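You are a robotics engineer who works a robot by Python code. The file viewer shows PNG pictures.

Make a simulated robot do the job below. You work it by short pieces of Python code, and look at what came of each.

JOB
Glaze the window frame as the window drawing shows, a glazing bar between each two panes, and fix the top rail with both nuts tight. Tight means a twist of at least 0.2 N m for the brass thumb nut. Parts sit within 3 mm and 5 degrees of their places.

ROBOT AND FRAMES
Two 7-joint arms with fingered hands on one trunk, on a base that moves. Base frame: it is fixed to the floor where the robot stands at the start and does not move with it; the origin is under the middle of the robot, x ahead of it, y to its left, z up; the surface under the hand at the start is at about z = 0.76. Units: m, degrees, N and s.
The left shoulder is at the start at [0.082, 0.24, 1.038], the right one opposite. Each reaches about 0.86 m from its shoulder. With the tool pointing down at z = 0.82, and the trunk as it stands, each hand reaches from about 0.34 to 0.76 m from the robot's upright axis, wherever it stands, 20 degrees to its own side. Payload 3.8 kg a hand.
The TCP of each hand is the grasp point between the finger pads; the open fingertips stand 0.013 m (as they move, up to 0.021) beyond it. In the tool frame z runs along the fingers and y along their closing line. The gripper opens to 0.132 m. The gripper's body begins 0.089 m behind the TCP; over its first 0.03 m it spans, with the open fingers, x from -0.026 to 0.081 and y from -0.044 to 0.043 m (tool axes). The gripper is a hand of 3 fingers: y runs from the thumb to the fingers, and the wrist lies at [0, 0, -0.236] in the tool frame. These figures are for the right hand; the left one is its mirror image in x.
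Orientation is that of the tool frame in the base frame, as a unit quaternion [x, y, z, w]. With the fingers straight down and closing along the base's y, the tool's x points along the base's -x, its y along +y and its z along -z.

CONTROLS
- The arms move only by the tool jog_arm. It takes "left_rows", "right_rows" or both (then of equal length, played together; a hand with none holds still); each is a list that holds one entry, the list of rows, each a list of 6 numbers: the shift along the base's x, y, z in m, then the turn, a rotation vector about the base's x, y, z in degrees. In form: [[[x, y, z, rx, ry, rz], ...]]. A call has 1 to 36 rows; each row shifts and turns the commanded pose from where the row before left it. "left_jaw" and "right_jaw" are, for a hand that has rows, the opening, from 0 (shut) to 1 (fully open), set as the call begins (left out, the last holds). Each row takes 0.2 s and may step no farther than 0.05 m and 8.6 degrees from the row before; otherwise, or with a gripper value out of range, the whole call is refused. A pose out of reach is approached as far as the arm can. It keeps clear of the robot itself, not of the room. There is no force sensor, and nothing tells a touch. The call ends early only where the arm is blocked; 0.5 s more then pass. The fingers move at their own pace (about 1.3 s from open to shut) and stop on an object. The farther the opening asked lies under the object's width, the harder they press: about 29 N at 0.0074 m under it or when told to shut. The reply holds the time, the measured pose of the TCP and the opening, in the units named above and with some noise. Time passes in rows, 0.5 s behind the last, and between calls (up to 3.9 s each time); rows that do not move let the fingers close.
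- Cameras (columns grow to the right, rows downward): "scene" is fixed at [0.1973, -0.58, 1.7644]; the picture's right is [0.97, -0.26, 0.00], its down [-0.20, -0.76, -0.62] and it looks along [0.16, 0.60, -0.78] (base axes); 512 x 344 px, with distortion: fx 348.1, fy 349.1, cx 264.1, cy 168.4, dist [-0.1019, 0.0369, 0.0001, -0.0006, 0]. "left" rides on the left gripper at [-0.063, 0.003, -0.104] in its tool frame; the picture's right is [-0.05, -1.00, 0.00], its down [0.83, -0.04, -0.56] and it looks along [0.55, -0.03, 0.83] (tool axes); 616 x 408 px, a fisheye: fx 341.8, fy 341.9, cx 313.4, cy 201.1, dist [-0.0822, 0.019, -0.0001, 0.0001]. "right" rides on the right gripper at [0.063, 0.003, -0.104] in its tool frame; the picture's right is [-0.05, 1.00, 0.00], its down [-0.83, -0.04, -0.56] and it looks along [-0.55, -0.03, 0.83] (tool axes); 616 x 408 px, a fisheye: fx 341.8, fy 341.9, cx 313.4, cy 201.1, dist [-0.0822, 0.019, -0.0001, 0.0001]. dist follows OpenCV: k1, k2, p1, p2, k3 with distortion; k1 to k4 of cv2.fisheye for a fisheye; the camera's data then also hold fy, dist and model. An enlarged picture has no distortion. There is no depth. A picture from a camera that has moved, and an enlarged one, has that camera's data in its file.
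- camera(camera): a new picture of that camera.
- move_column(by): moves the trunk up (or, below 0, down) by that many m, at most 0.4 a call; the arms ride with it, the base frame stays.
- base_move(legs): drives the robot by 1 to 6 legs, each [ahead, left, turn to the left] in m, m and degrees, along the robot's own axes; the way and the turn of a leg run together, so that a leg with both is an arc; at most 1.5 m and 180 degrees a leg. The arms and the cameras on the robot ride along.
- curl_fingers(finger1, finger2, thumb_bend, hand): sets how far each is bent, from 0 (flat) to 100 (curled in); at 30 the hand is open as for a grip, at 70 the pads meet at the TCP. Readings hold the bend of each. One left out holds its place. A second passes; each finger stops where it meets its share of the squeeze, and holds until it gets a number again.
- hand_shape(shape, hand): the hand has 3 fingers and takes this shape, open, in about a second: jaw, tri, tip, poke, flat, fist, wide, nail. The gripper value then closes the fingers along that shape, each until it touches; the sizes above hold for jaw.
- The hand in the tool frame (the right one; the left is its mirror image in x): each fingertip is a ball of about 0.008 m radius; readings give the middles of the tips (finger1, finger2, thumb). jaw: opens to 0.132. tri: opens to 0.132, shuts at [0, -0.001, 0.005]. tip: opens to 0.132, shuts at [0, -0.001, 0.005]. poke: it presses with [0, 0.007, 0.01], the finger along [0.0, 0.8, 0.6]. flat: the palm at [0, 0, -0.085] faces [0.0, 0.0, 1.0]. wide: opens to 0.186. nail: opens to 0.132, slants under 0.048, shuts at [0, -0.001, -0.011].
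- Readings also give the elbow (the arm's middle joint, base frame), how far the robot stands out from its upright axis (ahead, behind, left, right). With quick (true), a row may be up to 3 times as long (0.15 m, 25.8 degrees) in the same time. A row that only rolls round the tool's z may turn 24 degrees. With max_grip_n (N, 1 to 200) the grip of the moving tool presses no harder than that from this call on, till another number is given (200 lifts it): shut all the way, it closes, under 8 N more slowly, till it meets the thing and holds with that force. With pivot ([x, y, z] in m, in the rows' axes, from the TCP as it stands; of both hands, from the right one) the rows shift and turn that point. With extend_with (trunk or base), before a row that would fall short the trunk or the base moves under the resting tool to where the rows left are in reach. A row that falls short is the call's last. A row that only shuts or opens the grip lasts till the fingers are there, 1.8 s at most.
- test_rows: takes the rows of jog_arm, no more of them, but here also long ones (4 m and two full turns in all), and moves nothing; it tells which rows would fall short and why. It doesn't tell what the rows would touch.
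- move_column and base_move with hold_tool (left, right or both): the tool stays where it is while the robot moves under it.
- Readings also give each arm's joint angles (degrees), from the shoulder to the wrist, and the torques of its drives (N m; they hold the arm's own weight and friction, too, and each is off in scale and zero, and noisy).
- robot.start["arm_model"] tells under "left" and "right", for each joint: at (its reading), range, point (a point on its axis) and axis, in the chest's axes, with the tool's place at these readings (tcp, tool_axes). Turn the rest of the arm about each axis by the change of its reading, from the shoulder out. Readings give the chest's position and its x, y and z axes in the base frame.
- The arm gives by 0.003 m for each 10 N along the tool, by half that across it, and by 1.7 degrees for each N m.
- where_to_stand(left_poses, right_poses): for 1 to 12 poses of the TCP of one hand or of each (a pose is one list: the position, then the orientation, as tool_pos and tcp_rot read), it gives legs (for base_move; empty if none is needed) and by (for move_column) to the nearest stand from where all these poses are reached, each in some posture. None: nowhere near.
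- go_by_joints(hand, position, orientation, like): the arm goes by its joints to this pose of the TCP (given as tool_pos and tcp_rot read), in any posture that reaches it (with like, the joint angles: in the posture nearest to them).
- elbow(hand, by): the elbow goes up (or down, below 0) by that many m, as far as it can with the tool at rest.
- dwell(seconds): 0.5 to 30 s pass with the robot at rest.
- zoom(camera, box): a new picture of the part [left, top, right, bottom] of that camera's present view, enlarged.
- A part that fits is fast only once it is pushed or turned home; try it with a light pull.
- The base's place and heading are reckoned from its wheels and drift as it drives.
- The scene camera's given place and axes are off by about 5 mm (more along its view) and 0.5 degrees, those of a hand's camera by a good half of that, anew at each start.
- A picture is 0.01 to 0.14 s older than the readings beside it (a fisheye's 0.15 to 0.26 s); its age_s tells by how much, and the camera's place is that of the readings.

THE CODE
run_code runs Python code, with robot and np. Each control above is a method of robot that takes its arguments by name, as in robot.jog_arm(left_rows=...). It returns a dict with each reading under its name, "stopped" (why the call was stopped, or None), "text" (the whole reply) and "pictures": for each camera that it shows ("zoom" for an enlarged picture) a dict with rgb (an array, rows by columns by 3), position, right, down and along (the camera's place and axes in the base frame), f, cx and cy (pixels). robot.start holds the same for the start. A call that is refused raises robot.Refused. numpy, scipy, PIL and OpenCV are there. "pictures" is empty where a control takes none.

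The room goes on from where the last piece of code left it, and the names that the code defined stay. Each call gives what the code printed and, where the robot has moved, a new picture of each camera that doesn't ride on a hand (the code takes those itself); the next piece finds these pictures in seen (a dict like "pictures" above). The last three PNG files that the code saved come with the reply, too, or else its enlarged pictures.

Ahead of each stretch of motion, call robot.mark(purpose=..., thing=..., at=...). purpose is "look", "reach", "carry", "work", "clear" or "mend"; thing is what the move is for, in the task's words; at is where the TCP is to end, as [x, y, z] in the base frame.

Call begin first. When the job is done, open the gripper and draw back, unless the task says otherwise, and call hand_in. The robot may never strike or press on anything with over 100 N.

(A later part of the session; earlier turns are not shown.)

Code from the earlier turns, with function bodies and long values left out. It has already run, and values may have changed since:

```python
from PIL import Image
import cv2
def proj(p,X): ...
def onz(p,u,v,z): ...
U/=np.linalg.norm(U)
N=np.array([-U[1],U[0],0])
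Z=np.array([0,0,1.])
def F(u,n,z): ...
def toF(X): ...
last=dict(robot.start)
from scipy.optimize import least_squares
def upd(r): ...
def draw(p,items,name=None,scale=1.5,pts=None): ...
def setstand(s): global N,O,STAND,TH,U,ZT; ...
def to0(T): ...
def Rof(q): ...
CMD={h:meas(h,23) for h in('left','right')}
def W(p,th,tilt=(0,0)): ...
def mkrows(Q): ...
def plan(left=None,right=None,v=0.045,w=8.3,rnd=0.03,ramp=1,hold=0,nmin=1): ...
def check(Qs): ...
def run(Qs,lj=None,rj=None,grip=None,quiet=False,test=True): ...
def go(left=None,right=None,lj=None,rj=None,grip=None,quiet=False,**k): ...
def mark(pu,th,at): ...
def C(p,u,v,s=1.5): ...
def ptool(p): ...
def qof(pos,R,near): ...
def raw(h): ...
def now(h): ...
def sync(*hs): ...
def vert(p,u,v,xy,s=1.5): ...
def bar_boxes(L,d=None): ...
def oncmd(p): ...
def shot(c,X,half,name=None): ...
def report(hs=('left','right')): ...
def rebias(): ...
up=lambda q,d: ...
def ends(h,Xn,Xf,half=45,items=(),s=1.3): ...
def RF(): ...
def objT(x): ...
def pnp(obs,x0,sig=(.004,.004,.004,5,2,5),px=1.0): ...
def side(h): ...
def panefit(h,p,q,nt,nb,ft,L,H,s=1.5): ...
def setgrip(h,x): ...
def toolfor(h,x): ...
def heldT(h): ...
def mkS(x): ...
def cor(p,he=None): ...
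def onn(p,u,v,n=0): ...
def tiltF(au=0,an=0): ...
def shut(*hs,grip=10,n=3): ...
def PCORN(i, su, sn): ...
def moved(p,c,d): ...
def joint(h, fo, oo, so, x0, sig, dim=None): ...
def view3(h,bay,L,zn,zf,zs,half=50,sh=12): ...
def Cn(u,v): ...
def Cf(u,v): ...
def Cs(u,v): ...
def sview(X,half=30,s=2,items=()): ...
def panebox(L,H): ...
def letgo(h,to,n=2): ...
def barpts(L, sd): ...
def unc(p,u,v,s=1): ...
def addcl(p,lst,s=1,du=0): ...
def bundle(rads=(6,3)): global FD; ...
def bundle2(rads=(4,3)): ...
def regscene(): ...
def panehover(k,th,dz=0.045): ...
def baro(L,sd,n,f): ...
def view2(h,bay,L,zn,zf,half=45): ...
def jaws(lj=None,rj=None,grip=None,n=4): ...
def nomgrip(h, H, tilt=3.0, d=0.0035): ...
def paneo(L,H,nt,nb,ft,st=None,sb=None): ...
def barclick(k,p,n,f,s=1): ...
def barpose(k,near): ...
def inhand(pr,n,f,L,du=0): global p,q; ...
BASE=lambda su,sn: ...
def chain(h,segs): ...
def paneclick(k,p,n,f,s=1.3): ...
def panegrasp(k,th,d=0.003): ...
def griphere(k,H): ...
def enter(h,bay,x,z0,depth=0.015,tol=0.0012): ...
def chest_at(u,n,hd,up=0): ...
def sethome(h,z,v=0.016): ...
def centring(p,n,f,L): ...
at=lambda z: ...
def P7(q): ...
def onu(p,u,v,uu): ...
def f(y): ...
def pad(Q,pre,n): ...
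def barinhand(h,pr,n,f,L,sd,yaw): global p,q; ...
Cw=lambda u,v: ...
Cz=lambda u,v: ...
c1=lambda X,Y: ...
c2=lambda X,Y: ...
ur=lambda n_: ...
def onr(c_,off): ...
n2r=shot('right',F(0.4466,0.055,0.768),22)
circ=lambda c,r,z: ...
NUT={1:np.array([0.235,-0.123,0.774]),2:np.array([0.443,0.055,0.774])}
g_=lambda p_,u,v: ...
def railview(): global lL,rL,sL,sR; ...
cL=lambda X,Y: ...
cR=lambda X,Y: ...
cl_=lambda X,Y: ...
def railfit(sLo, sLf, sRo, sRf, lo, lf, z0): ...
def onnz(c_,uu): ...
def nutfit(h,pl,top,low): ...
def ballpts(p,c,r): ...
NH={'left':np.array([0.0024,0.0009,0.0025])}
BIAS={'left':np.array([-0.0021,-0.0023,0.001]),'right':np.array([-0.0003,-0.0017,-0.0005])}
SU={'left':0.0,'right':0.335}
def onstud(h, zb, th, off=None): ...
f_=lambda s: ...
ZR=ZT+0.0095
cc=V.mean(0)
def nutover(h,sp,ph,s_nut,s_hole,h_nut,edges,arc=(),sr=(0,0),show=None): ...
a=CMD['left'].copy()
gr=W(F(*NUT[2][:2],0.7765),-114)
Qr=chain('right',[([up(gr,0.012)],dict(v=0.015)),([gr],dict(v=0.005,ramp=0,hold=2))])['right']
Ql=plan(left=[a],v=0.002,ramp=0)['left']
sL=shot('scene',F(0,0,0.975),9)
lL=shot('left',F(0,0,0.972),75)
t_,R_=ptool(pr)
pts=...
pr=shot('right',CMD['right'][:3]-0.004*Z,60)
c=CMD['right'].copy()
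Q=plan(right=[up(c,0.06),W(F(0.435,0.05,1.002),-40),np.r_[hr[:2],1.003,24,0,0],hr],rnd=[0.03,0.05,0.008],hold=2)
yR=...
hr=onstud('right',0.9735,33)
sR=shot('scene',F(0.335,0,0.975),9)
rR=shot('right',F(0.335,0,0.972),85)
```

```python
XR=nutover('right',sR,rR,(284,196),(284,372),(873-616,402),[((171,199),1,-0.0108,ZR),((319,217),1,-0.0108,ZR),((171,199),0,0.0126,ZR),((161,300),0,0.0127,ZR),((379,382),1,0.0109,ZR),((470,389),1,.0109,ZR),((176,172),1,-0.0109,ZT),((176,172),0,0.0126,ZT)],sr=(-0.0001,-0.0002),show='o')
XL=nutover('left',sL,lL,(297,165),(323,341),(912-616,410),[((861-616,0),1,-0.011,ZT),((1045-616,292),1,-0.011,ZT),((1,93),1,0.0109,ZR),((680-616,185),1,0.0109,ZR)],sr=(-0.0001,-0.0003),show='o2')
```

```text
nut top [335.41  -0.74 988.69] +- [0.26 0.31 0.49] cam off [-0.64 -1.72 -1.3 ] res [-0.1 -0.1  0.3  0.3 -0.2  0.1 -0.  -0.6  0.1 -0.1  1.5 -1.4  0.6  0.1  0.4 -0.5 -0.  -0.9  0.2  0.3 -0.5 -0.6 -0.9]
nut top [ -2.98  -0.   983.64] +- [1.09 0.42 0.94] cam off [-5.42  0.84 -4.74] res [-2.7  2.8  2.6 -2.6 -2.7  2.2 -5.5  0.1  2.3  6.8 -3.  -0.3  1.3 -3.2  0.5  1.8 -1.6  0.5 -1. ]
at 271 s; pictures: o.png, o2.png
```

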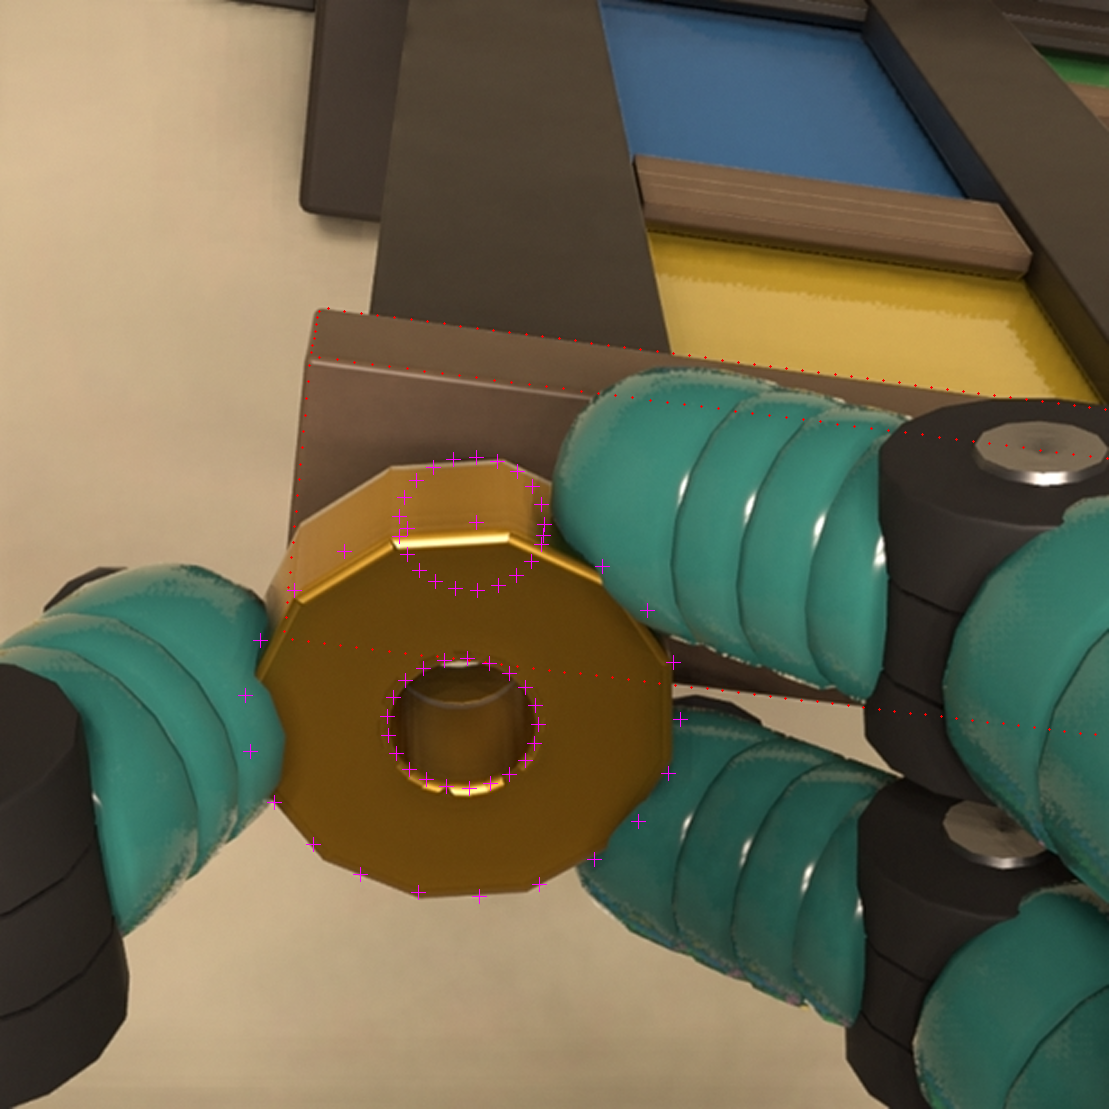

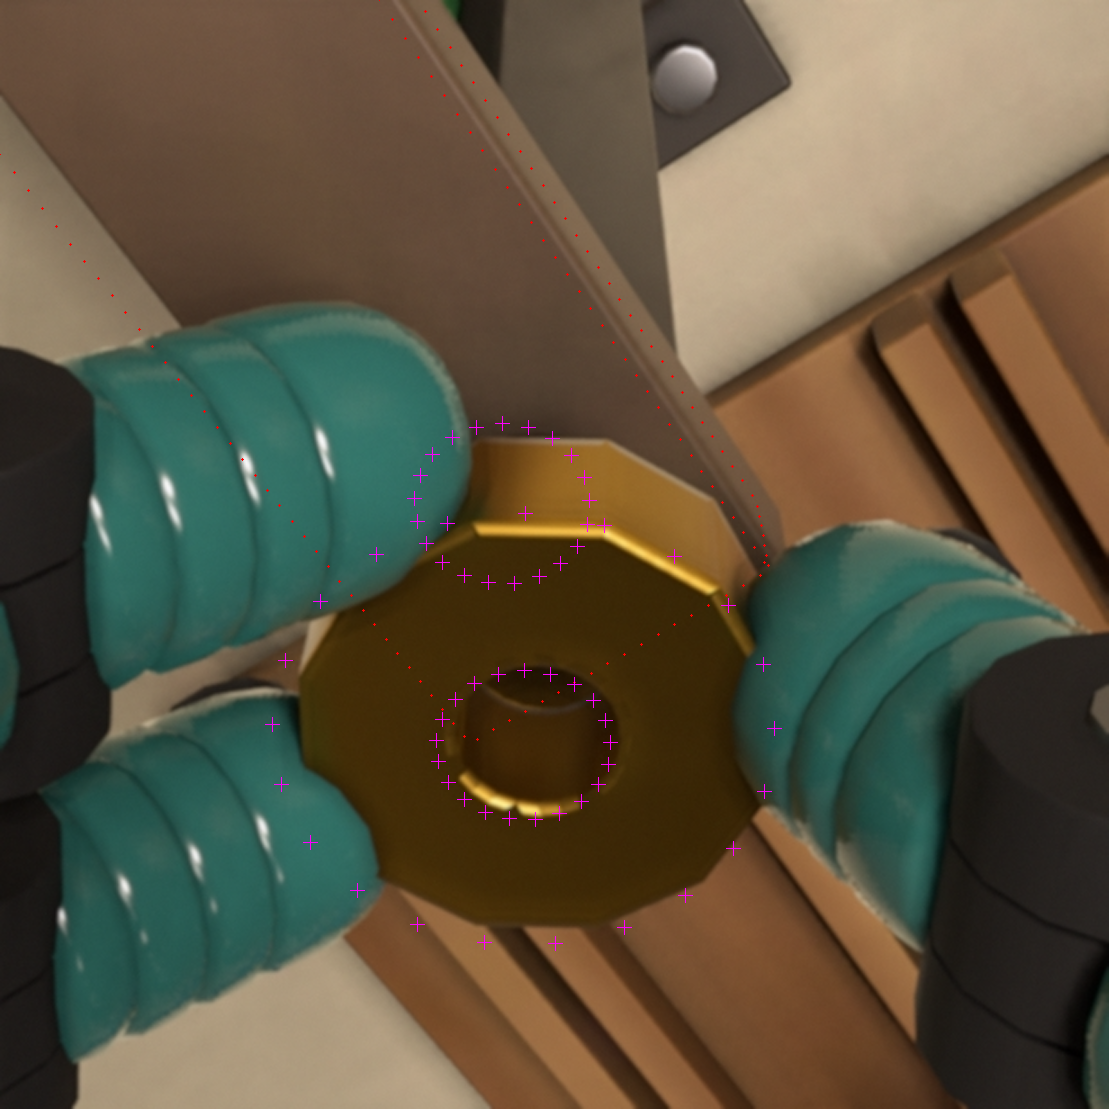

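```python
sL=shot('scene',F(0,0,0.975),9);lL=shot('left',F(0,0,0.972),75)
Image.fromarray(np.hstack([f_(sL),lL['rgb']])).save('o.png')
XL=nutover('left',sL,lL,(297,165),(323,341),(297,410),[((244,0),1,-0.011,ZT),((433,289),1,-0.011,ZT),((0,54),1,0.0109,ZR),((101,181),1,0.0109,ZR)],sr=(-0.0001,-0.0003),show='o2')
```

```text
nut top [  0.42  -0.37 987.23] +- [1.1  0.43 0.95] cam off [-0.83  0.43  1.09] res [-0.1  0.1  0.2 -0.1 -0.1  0.1 -0.4  0.6  0.5 -0.6 -0.2  0.   0.2  0.7 -0.1  0.1  0.2 -0.1 -0.3]
at 271 s; pictures: o.png, o2.png
```

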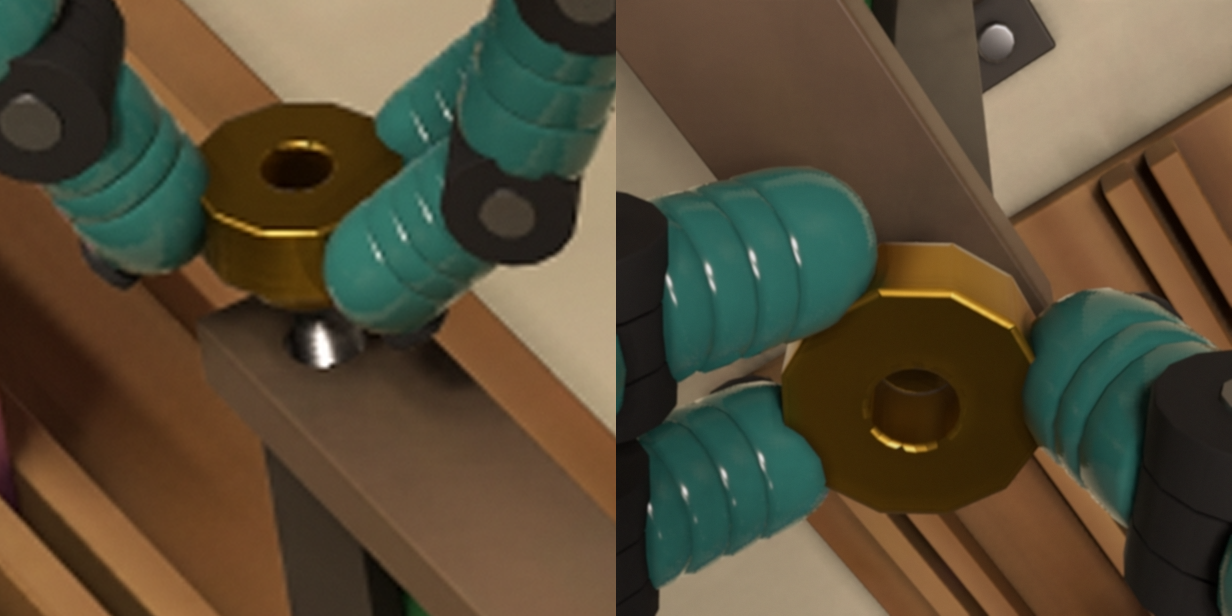

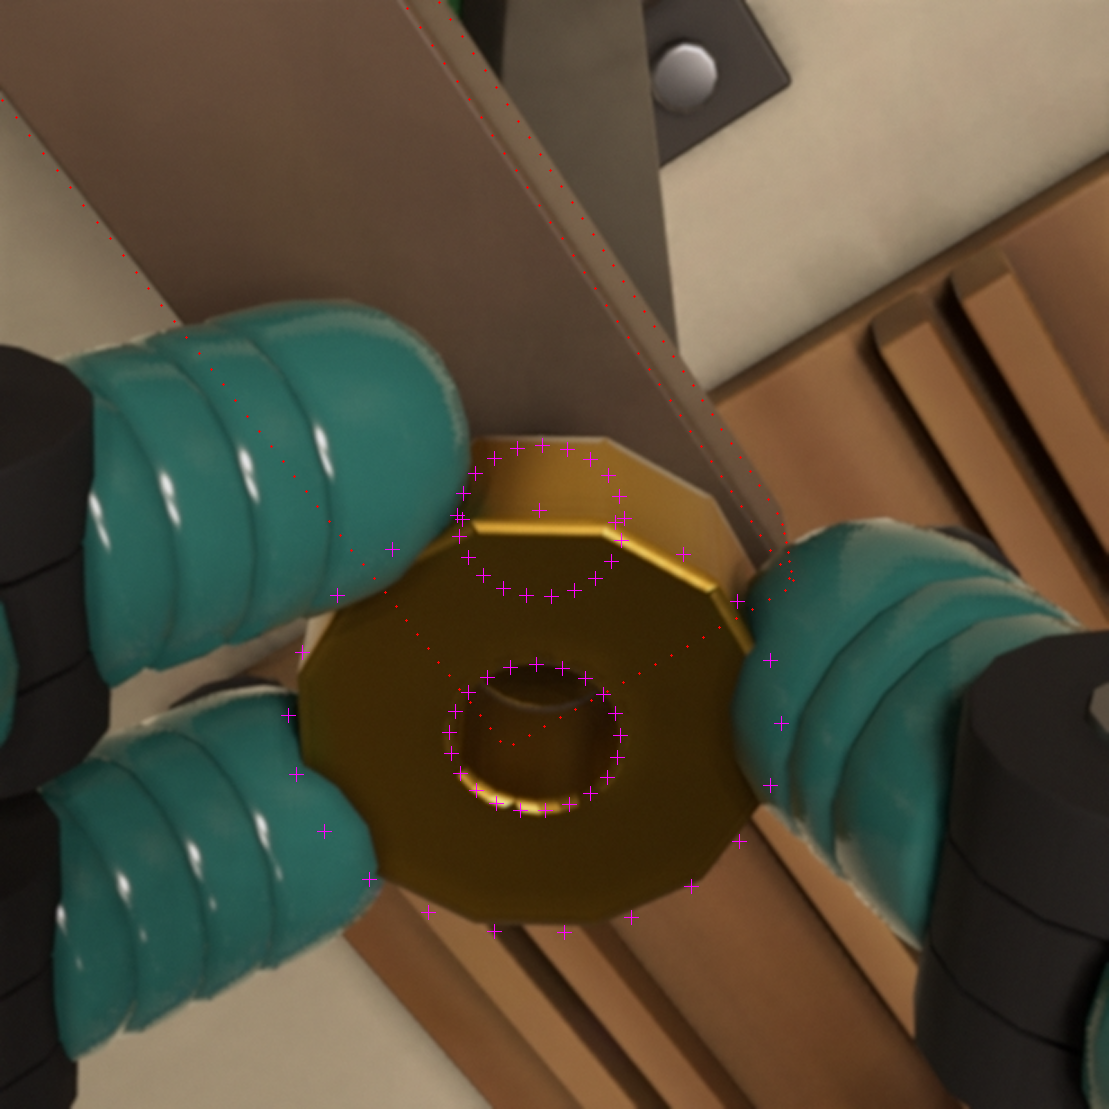

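```python
al=CMD['left'].copy();al[:3]+=-0.0002*U+0.0003*N-0.001*Z
ar=CMD['right'].copy();ar[:3]+=-0.0008*U+0.0006*N-0.0025*Z
mark('carry','brass thumb nut',up(ar,-0.0048))
go(left=[al,up(al,-0.0048)],right=[ar,up(ar,-0.0048)],v=0.002,ramp=0,hold=2,rnd=0.0005)
def nutview(half=9):
    global sL,sR
    sL=shot('scene',F(0,0,0.975),half);sR=shot('scene',F(0.335,0,0.975),half)
    Image.fromarray(np.hstack([f_(sL),f_(sR)])).save('o.png')
nutview();print(last['left_joint torques'],last['right_joint torques'])
```

```text
left cmd F [  1.2  -1.9 982.7] err [ 1.6 -0.1 -0.6 -0.1 -0.3  0. ] open 0.0158 q [128  66 -99  88 -67  83 154] elb [-0.03 -0.3   1.24]
right cmd F [336.7   2.1 983.3] err [-0.1 -0.4 -1.7 -0.1 -0.1 -0.2] open 0.0178 q [ 118   54  -70  121  -74   91 -154] elb [0.59 0.16 1.2 ]
[18.09, 2.12, 4.96, -3.8, -0.47, -0.24, -0.09] [9.22, 3.68, 6.4, -2.88, 0.05, -0.03, 0.02]
at 272 s; pictures: scene, o.png
```

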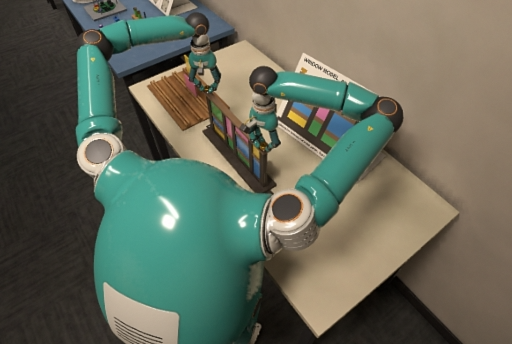

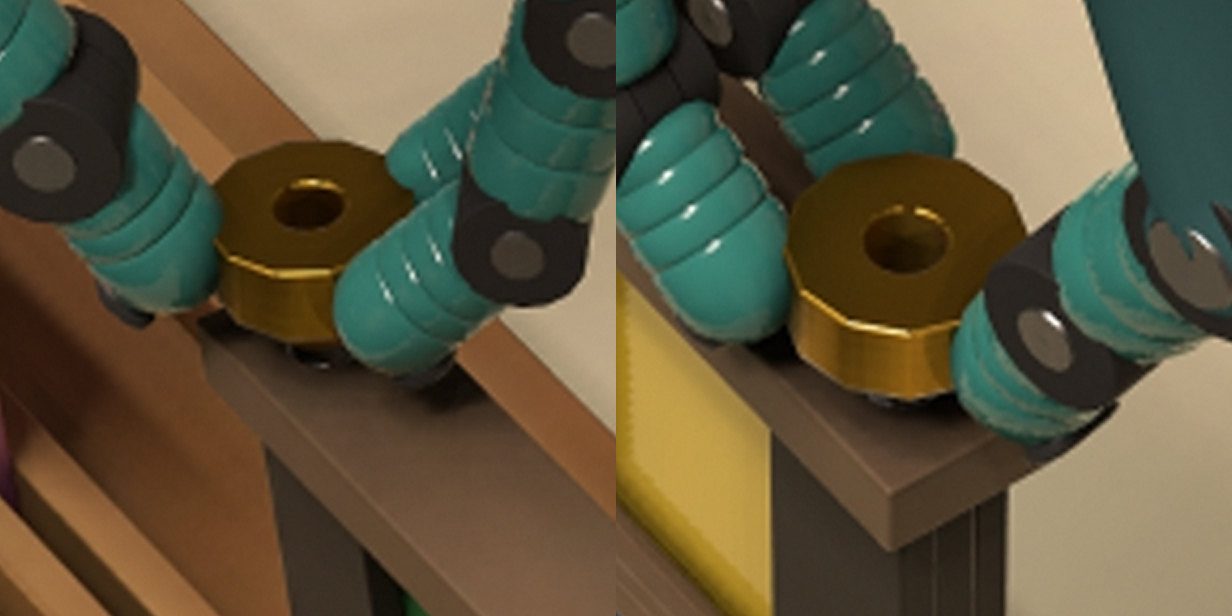

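```python
def nutz(h,X,Y):
    s_=sL if h=='left' else sR;ps,u,v=C(s_,X-(616 if h=='right' else 0)+204,Y+38,2)
    hb=C(s_,*((325.5+204,341+38) if h=='left' else (285.5+204,372+38)),2);off=np.array(hb[1:])-proj(ps,F(SU[h],0,ZR))
    r=least_squares(lambda y:proj(ps,F(SU[h],0,y[0]))+off-[u,v],[0.98]);print(h,'nut top',round(r.x[0]*1e3,2),'side px',np.round(r.fun,1),'hand-nut',round((CMD[h][2]-r.x[0])*1e3,2));return r.x[0]
nutz('left',309,204);nutz('right',906,239)
go(left=[up(CMD['left'],-0.002)],right=[up(CMD['right'],-0.002)],v=0.002,ramp=0,hold=2)
nutview();print(last['left_joint torques'],last['right_joint torques'])
```

```text
left nut top 980.96 side px [-2.5  0.4] hand-nut 1.74
right nut top 981.16 side px [-2. -0.] hand-nut 2.19
left cmd F [  1.2  -1.9 980.7] err [ 1.6 -0.2  1.  -0.1 -0.3  0. ] open 0.0158 q [128  66 -99  88 -67  83 154] elb [-0.03 -0.29  1.24]
right cmd F [336.7   2.1 981.3] err [-0.2 -0.5 -0.2 -0.1 -0.  -0.2] open 0.0183 q [ 118   55  -70  122  -74   91 -154] elb [0.59 0.16 1.2 ]
[17.33, 1.16, 4.67, -3.46, -0.36, -0.58, -0.09] [8.32, 2.51, 5.12, -2.54, 0.51, 0.07, 0.0]
at 273 s; pictures: scene, o.png
```

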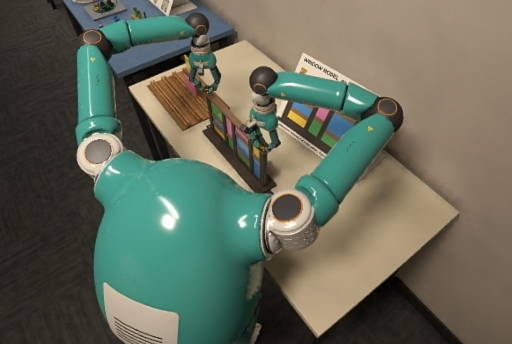

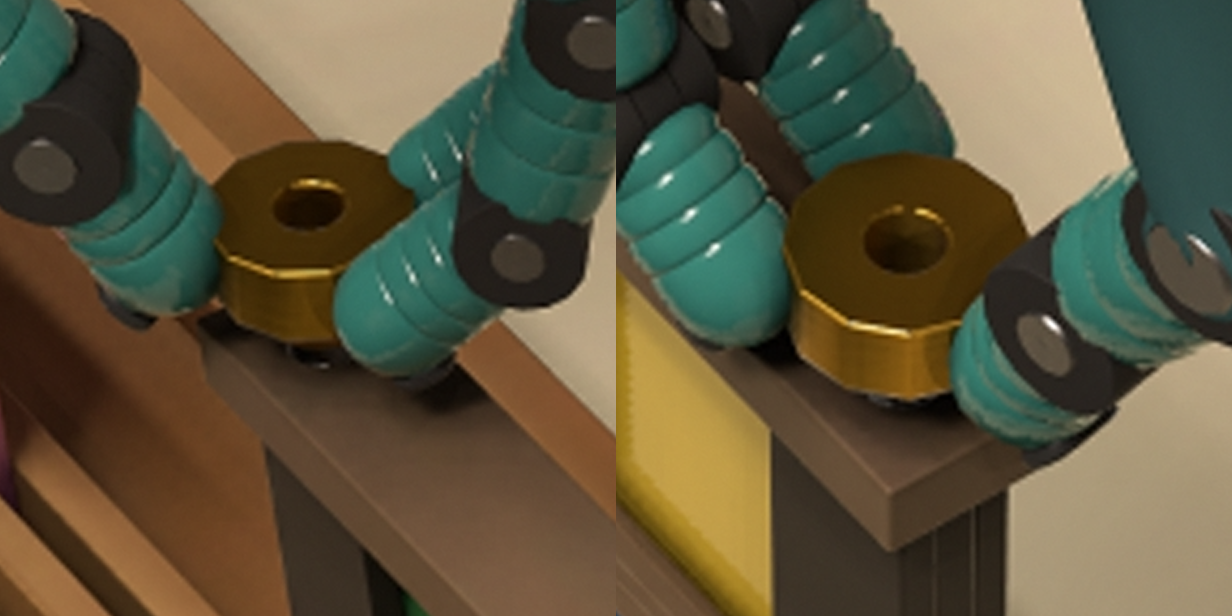

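```python
NH['right']=np.array([-0.0001,0.0016,0.001])
AX={h:(CMD[h][:3]+Rof(CMD[h]).apply([*NH[h][:2],0]))[:2].copy() for h in CMD};print({h:toF([*AX[h],0]) for h in AX})
def turnQ(h,angs,dz,off):
    q0=CMD[h];Q=[q0.copy()]
    for a in angs:
        q=W([*AX[h],q0[2]-dz*a/angs[-1]],q0[3]-a);q[:3]-=Rof(q).apply([off[0],off[1],0]);Q.append(q)
    return np.array(Q)
angs=np.cumsum([5]+[8.4]*14)
Q={h:turnQ(h,angs,0.0003,NH[h]) for h in CMD}
mark('work','brass thumb nut',Q['right'][-1])
run(Q)
nutview();print(last['left_joint torques'],last['right_joint torques'])
```

```text
{'left': array([0.0004, 0.0006, 0.    ]), 'right': array([0.3351, 0.0019, 0.    ])}
left cmd F [ -2.3   1.3 980.4] err [2.8 0.2 1.7 0.1 0.1 0.2] open 0.0159 q [122  66 -90  87 -72  88  33] elb [-0.03 -0.3   1.22]
right cmd F [334.4   0.4 981. ] err [ 0.8 -1.1 -0.7 -0.2 -0.2 -0. ] open 0.0182 q [129  56 -83 121 -69  82 -34] elb [0.59 0.14 1.25]
[16.35, 2.03, 4.28, -1.88, -0.16, 0.08, -0.14] [8.29, 1.46, 5.8, -3.75, -0.16, -0.61, 0.0]
at 276 s; pictures: scene, o.png
```

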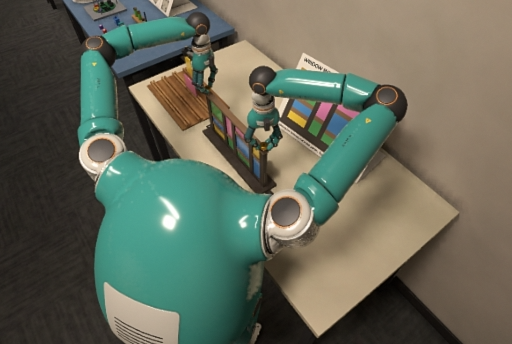

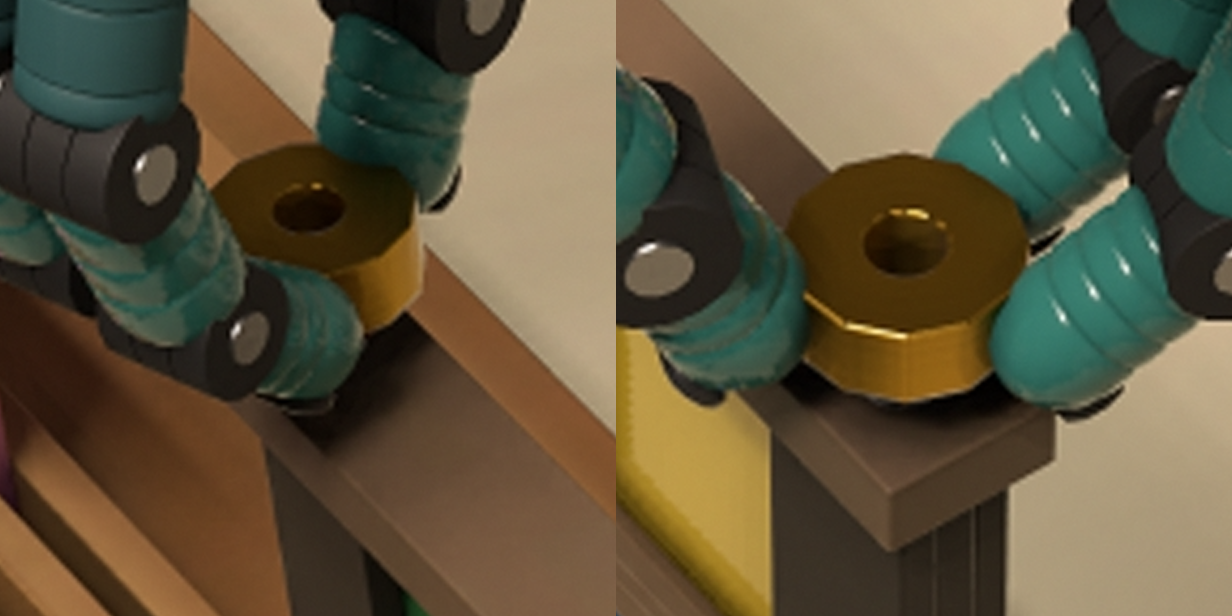

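```python
def runq(Qs,**kw):
    k={h+'_rows':[mkrows(Q)] for h,Q in Qs.items()};k.update(kw)
    r=upd(robot.jog_arm(**k))
    for h,Q in Qs.items(): CMD[h]=Q[-1].copy()
    if r['stopped']: print(r['text'])
    return r
angs=np.cumsum([12]+[21]*8+[12])
Q={h:turnQ(h,angs,0.0003,NH[h]) for h in CMD};print(check(Q))
runq(Q,quick=True);report()
nutview();print(last['left_joint torques'],last['right_joint torques'])
```

```text
every row is in reach
left cmd F [  2.8  -0.6 980.1] err [ 1.6 -0.7  0.7 -0.2 -0.1 -0.2] open 0.0159 q [ 113   66  -76   88  -78   94 -156] elb [-0.04 -0.29  1.19]
right cmd F [336.1   3.2 980.7] err [-0.   0.5 -0.6  0.1  0.1 -0. ] open 0.018 q [ 150   55 -109  121  -59   64  149] elb [0.59 0.09 1.33]
[17.62, 2.68, 5.11, -2.65, -0.44, 0.11, -0.14] [7.97, 1.76, 4.76, -5.54, -0.55, -0.24, 0.04]
at 279 s; pictures: scene, o.png
```

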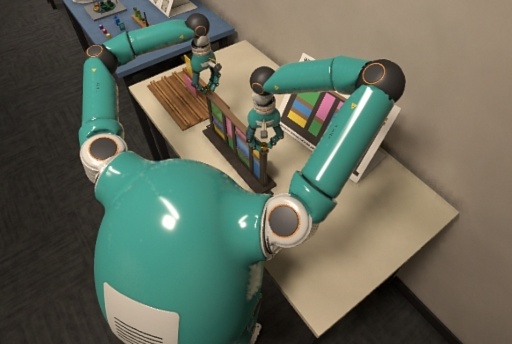

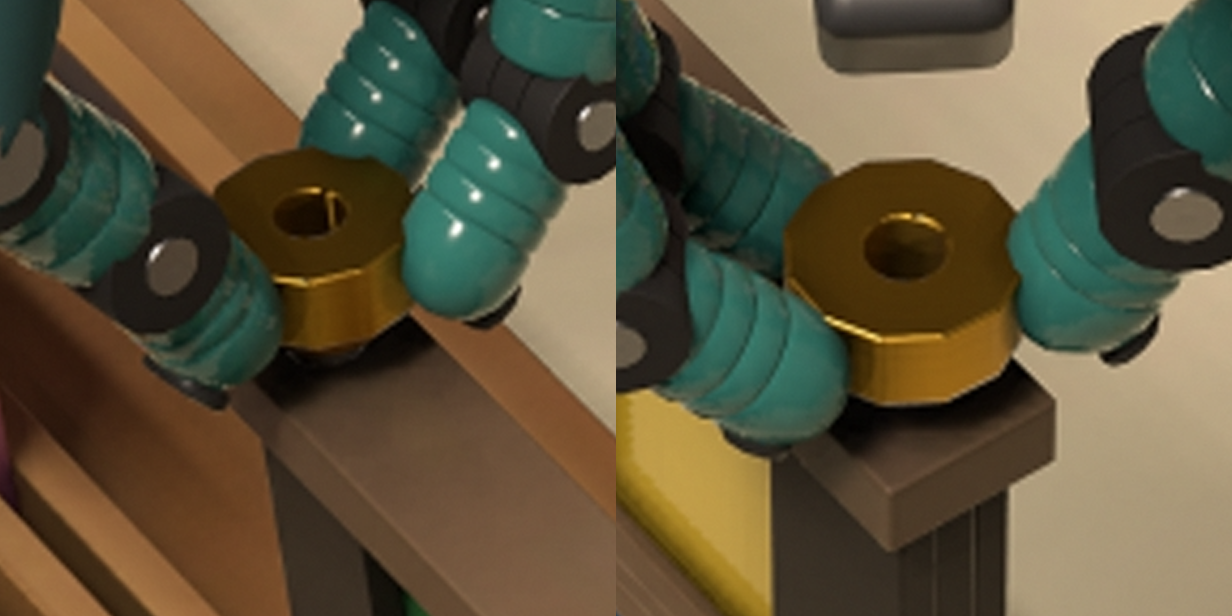

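```python
nutz('left',310,212);nutz('right',906,246)
T_=onz(*C(n2r,294,313,1),0.774)
im=np.clip(n2r['rgb'].astype(float)*1.8,0,255).astype(np.uint8);pp=dict(n2r,rgb=im)
out=[]
for r_,z_ in((0.008,-0.015),(0.008,-0.016)):
    c2_=np.array([T_+[r_*np.cos(a),r_*np.sin(a),z_] for a in np.arange(0,6.28,0.25)])
    i=cv2.resize(im[170:390,250:480],None,fx=3,fy=3,interpolation=cv2.INTER_CUBIC)
    for u,v in (proj(cor(n2r),np.vstack([c2_,circ(T_,0.013,-0.01)]))-[250,170]+0.5)*3: cv2.circle(i,(int(u),int(v)),2,(255,0,255),-1)
    out.append(i)
Image.fromarray(np.hstack(out)).save('o.png')
```

```text
left nut top 979.76 side px [-2.4  0.4] hand-nut 0.34
right nut top 980.07 side px [-2. -0.] hand-nut 0.67
at 279 s; pictures: o.png
```

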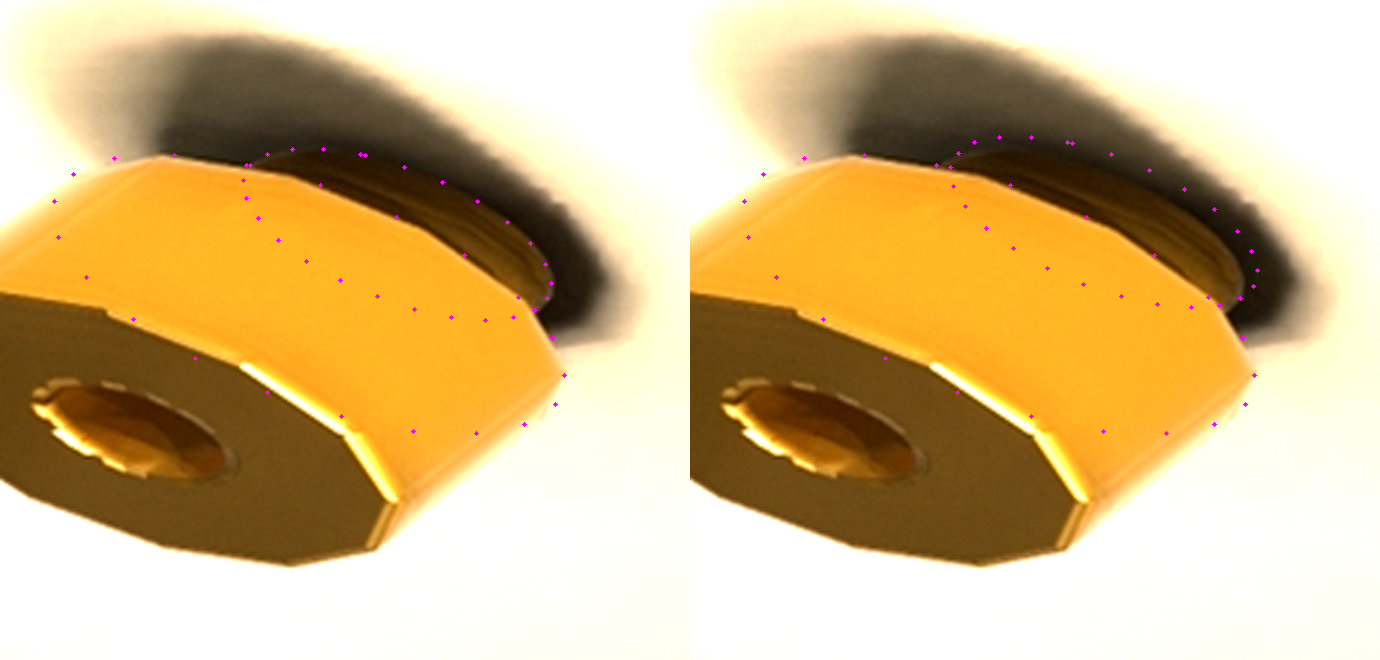

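```python
STK=np.cumsum([18]+[24]*11+[18])
ZOFF={'left':0.0004,'right':0.0023}
def rollQ(q0,angs): return np.array([np.r_[q0[:3],q0[3]+a,0,0] for a in angs])
def windback(ztop,hs=('left','right'),ang=300):
    Q={}
    st=STK if ang==300 else np.linspace(0,ang,int(np.ceil(ang/23.5))+1)[1:]
    for h in hs:
        q0=CMD[h].copy();q1=np.r_[AX[h],ztop[h]+ZOFF[h],q0[3],0,0]
        Q[h]=np.vstack([q0,q0,q1,rollQ(q1,st)])
    return runq(Q,**{h+'_jaw':0.033/0.132 for h in hs})
def stroke(angs,hs=('left','right'),grip=None):
    Q={h:np.vstack([[CMD[h]]*(4 if grip else 1),rollQ(CMD[h],-np.array(angs))]) for h in hs}
    kw={h+'_jaw':0.0 for h in hs} if grip else {}
    if grip: kw['max_grip_n']=grip
    r=runq(Q,**kw);report(hs);print('t7',[last[h+'_joint torques'][6] for h in hs]);return r
mark('work','brass thumb nut',[*AX['right'],0.982])
windback({'left':0.9798,'right':0.9801});report()
a=shot('left',F(0,0,0.978),95);b=shot('right',F(0.335,0,0.978),95)
Image.fromarray(np.hstack([a['rgb'],b['rgb']])).save('o2.png')
```

```text
left cmd F [  0.4   0.6 980.2] err [ 1.3  0.8 -1.2 -0.1 -0.1  0.1] open 0.0331 q [128  66 -99  87 -68  83 140] elb [-0.03 -0.29  1.24]
right cmd F [335.1   1.9 982.4] err [ 0.2  0.5 -2.   0.2 -0.   0.2] open 0.0333 q [ 120   55  -72  121  -73   90 -140] elb [0.59 0.16 1.21]
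at 283 s; pictures: scene, o2.png
```

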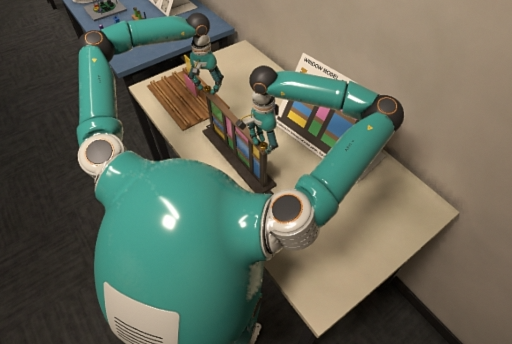

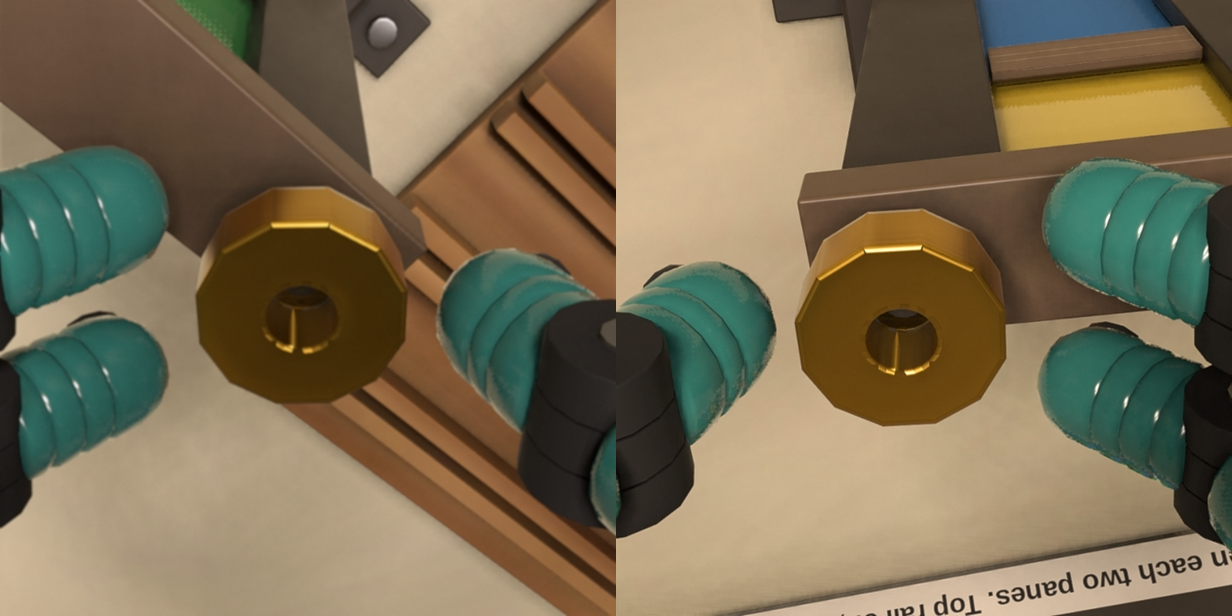

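```python
stroke(STK,grip=16)
nutview();im1=np.array(Image.open('o.png'))
windback({'left':0.9787,'right':0.9790})
stroke(STK,grip=16)
nutview();im2=np.array(Image.open('o.png'))
Image.fromarray(np.vstack([im1,im2])).save('o.png')
```

```text
left cmd F [  0.4   0.6 980.2] err [ 0.2  0.7 -0.9 -0.2 -0.   0.3] open 0.0158 q [ 113   66  -75   87  -79   95 -157] elb [-0.04 -0.29  1.18]
right cmd F [335.1   1.9 982.4] err [-0.1 -0.5 -2.5  0.2 -0.1  0. ] open 0.017 q [ 150   55 -109  121  -59   65  149] elb [0.6  0.1  1.33]
t7 [-0.1, -0.01]
left cmd F [  0.4   0.6 979.1] err [ 1.3  0.8 -1.2 -0.1 -0.1 -0. ] open 0.0159 q [ 112   66  -75   87  -79   94 -157] elb [-0.04 -0.29  1.19]
right cmd F [335.1   1.9 981.3] err [-0.9 -0.9 -1.9 -0.1 -0.2 -0.1] open 0.0157 q [ 149   55 -108  121  -60   65  150] elb [0.59 0.1  1.33]
t7 [-0.15, 0.06]
at 298 s; pictures: scene, o.png
```

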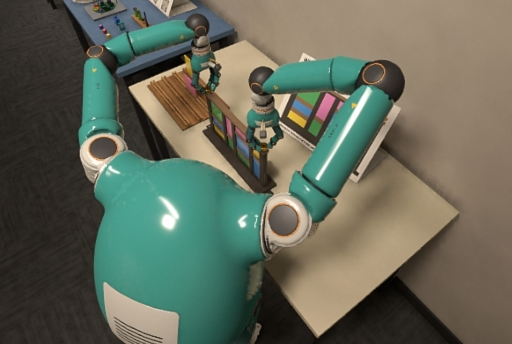

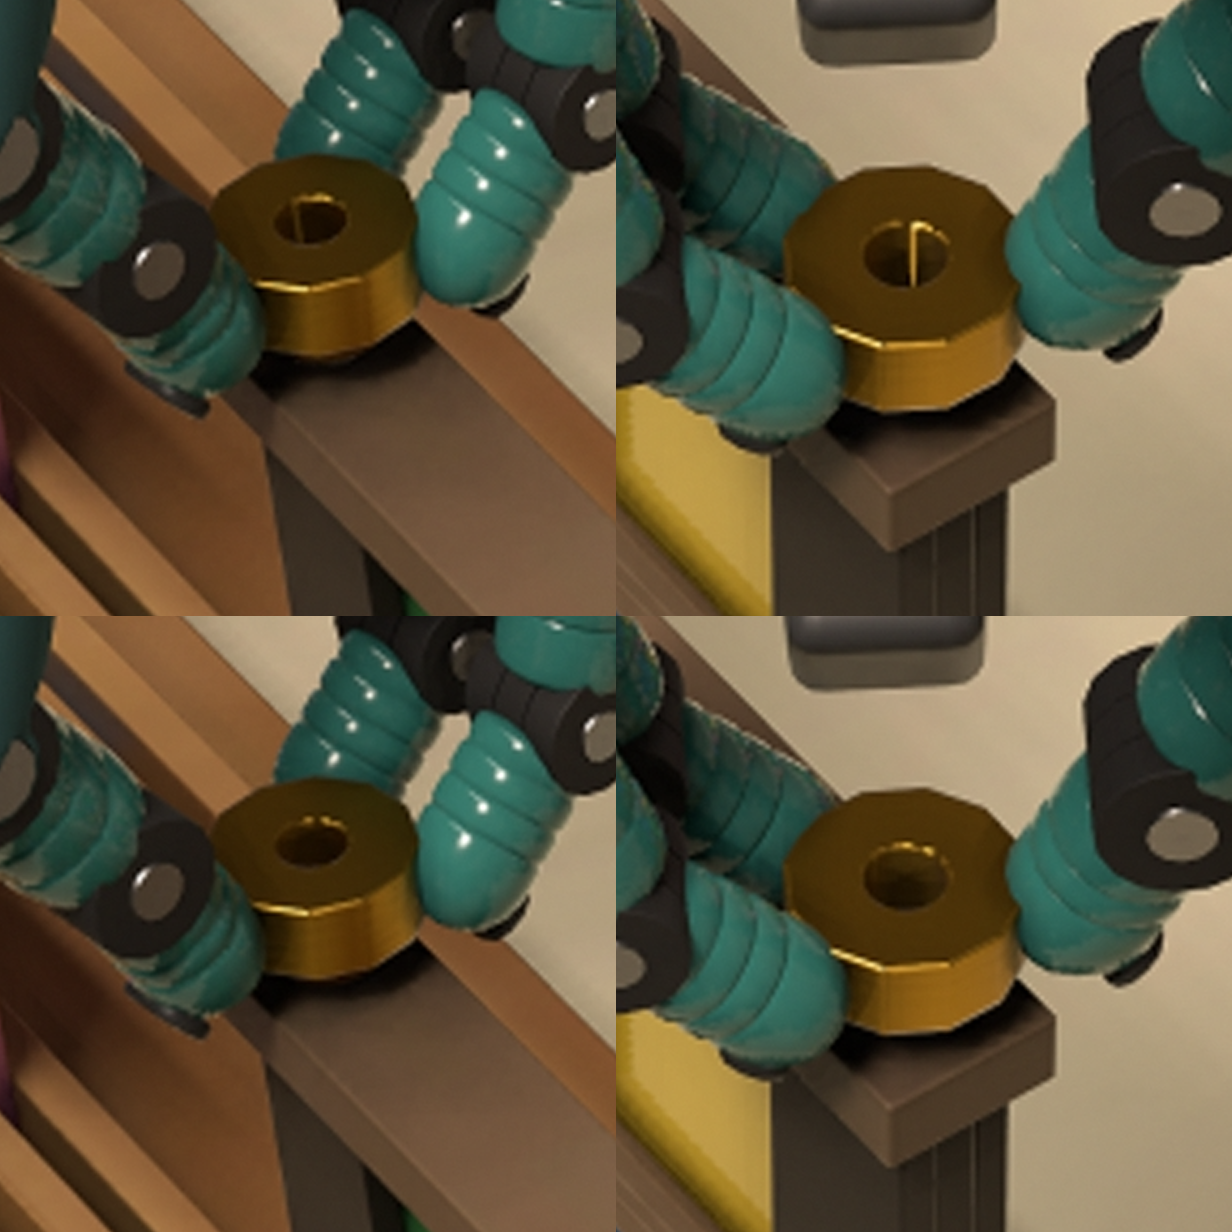

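```python
zl=nutz('left',312,224);zr=nutz('right',906,259)
for h,s_,uv,tip in(('left',sL,(200,419),[0,-0.020,0]),('left',sL,(492,324),[-0.012,0.020,0]),('right',sR,(1120-616,369),[0,-0.020,0]),('right',sR,(772-616,462),[0.012,0.020,0])):
    xy=CMD[h][:3]+Rof(CMD[h]).apply(tip);xy=xy+F(SU[h],0,0)-[*AX[h],0];ps,u,v=C(s_,uv[0]+204,uv[1]+38,2)
    r=least_squares(lambda y:proj(ps,[xy[0],xy[1],y[0]])-[u,v],[0.965]);print(h,np.round(toF(xy)*1e3,1),'nail z',round(r.x[0]*1e3,1),np.round(r.fun,1))
print(last['left_fingertips'],last['right_fingertips'])
```

```text
left nut top 977.95 side px [-2.4  0.4] hand-nut 1.15
right nut top 978.05 side px [-2.1 -0. ] hand-nut 3.25
left [  3.2 -19.7 979.1] nail z 960.2 [-0.3  0. ]
left [  8.6  21.7 979.1] nail z 958.7 [12.6 -1.7]
right [346.1  16.6 981.3] nail z 960.7 [-12.3  -0.3]
right [333.9 -23.3 981.3] nail z 961.4 [-25.7   0.5]
[[-0.0127, 0.0165, 0.0042], [0.0119, 0.0139, 0.0053], [-0.0004, -0.0176, 0.0037]] [[0.0118, 0.0133, 0.0052], [-0.0124, 0.013, 0.0054], [0.0002, -0.0199, 0.0042]]
at 298 s; pictures: none, as the robot has not moved
```

```python
windback({'left':0.9783,'right':0.9779})
stroke(STK,grip=16)
nutview()
```

```text
left cmd F [  0.4   0.6 978.7] err [ 1.2  1.2 -1.2 -0.3 -0.4  0.2] open 0.0157 q [ 112   65  -75   87  -79   94 -157] elb [-0.04 -0.29  1.19]
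right cmd F [335.1   1.9 980.2] err [-1.  -0.1 -1.9  0.  -0.2 -0.3] open 0.0179 q [ 149   55 -108  121  -60   66  150] elb [0.59 0.1  1.33]
t7 [-0.11, -0.02]
at 307 s; pictures: scene, o.png
```

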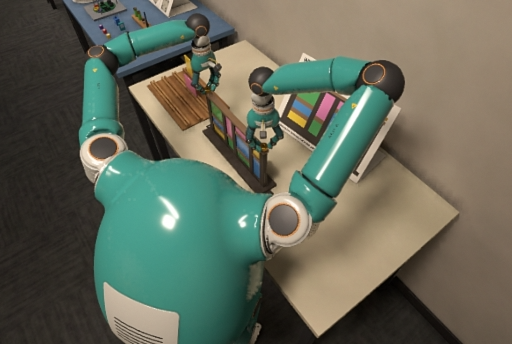

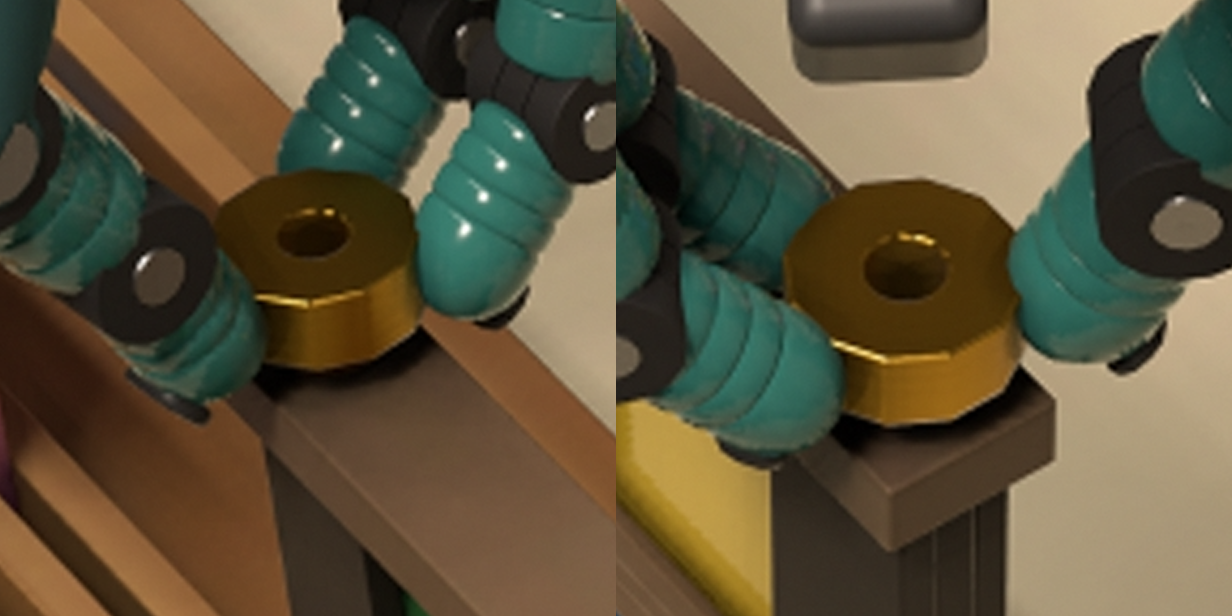

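```python
windback({'left':0.9782,'right':0.9774})
T0={'left':-0.115,'right':0.005}
def tw(h): return (last[h+'_joint torques'][6]-T0[h])*(-1 if h=='left' else 1)
print('free',[last[h+'_joint torques'][6] for h in CMD])
stroke(np.cumsum([18]+[24]*6+[18]),grip=16)
done=180
while done<300 and max(abs(tw(h)) for h in CMD)<0.1:
    stroke([20,40,60]);done+=60
print(done,[tw(h) for h in CMD])
nutview()
```

```text
free [-0.13, 0.03]
left cmd F [  0.4   0.6 978.6] err [ 0.7 -0.5 -0.7 -0.2  0.   0.1] open 0.018 q [118  66 -83  88 -75  90 -38] elb [-0.04 -0.29  1.2 ]
right cmd F [335.1   1.9 979.7] err [ 0.1 -1.7 -0.6 -0.2  0.  -0.1] open 0.0174 q [135  57 -90 122 -67  77  36] elb [0.6  0.13 1.27]
t7 [-0.14, 0.01]
left cmd F [  0.4   0.6 978.6] err [ 1.1  0.1 -0.5 -0.  -0.2  0.3] open 0.0177 q [115  66 -79  87 -77  93 -97] elb [-0.04 -0.29  1.19]
right cmd F [335.1   1.9 979.7] err [-1.4 -1.1 -0.8 -0.2 -0.  -0.1] open 0.0174 q [141  56 -98 122 -64  71  94] elb [0.6  0.12 1.3 ]
t7 [-0.11, 0.0]
left cmd F [  0.4   0.6 978.6] err [ 0.7  1.7 -1.5  0.4 -0.3 -0. ] open 0.0176 q [ 112   66  -75   87  -79   94 -157] elb [-0.04 -0.29  1.19]
right cmd F [335.1   1.9 979.7] err [-1.7 -0.7 -0.7  0.4 -0.1 -0.1] open 0.0174 q [ 148   55 -107  122  -60   66  150] elb [0.6  0.1  1.32]
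t7 [-0.14, 0.11]
300 [0.02500000000000001, 0.105]
at 317 s; pictures: scene, o.png
```

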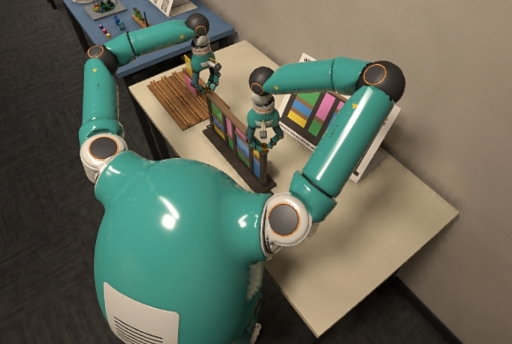

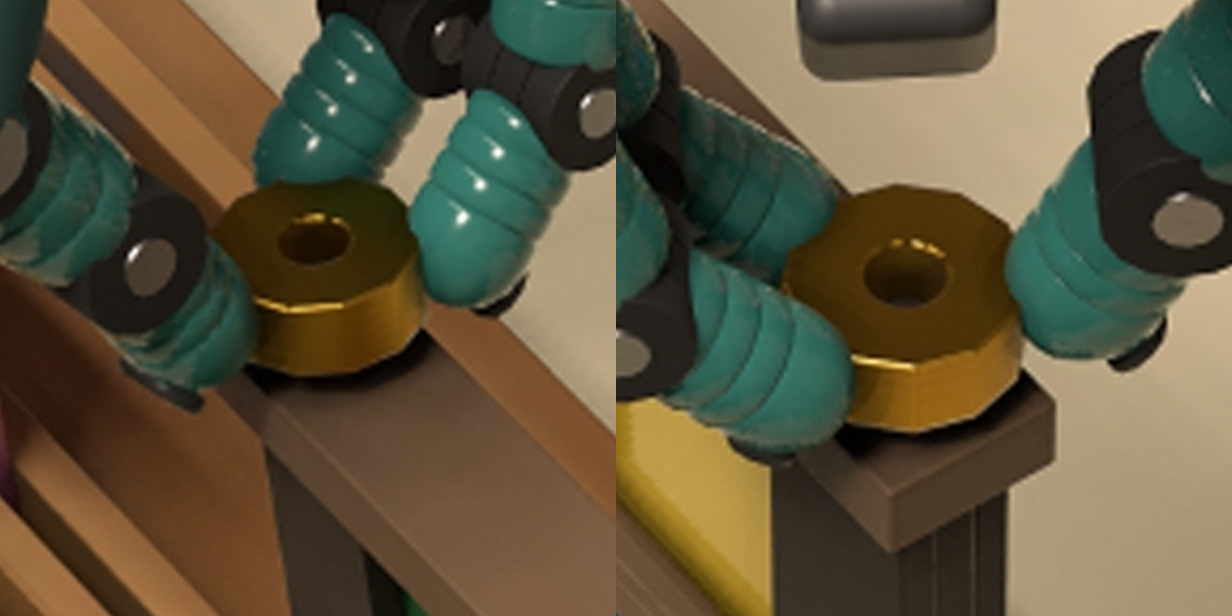

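```python
nutz('left',314,238);nutz('right',906,272)
windback({'left':0.9774,'right':0.9762},ang=162)
print('free',[last[h+'_joint torques'][6] for h in CMD],[round(now(h)[2],4) for h in CMD])
a=shot('left',F(0,0,0.975),95);b=shot('right',F(0.335,0,0.975),95);im0=np.hstack([a['rgb'],b['rgb']])
stroke([7,14],grip=200)
a=shot('left',F(0,0,0.975),95);b=shot('right',F(0.335,0,0.975),95);im1=np.hstack([a['rgb'],b['rgb']])
print([round(tw(h),3) for h in CMD])
Image.fromarray(np.vstack([im0,im1])).save('o.png')
```

```text
left nut top 975.84 side px [-2.3  0.4] hand-nut 2.76
right nut top 976.02 side px [-2.1 -0. ] hand-nut 3.68
free [-0.12, 0.03] [np.float64(0.9778), np.float64(0.9794)]
left cmd F [  0.4   0.6 977.8] err [1.5 0.  0.1 0.2 0.  0.1] open 0.0194 q [119  66 -85  88 -74  89  -9] elb [-0.04 -0.29  1.21]
right cmd F [335.1   1.9 978.5] err [ 0.7  1.4 -0.   0.2  0.2 -0.2] open 0.0154 q [131  57 -87 122 -69  79   9] elb [0.59 0.14 1.26]
t7 [-0.23, 0.02]
[0.115, 0.015]
at 323 s; pictures: scene, o.png
```

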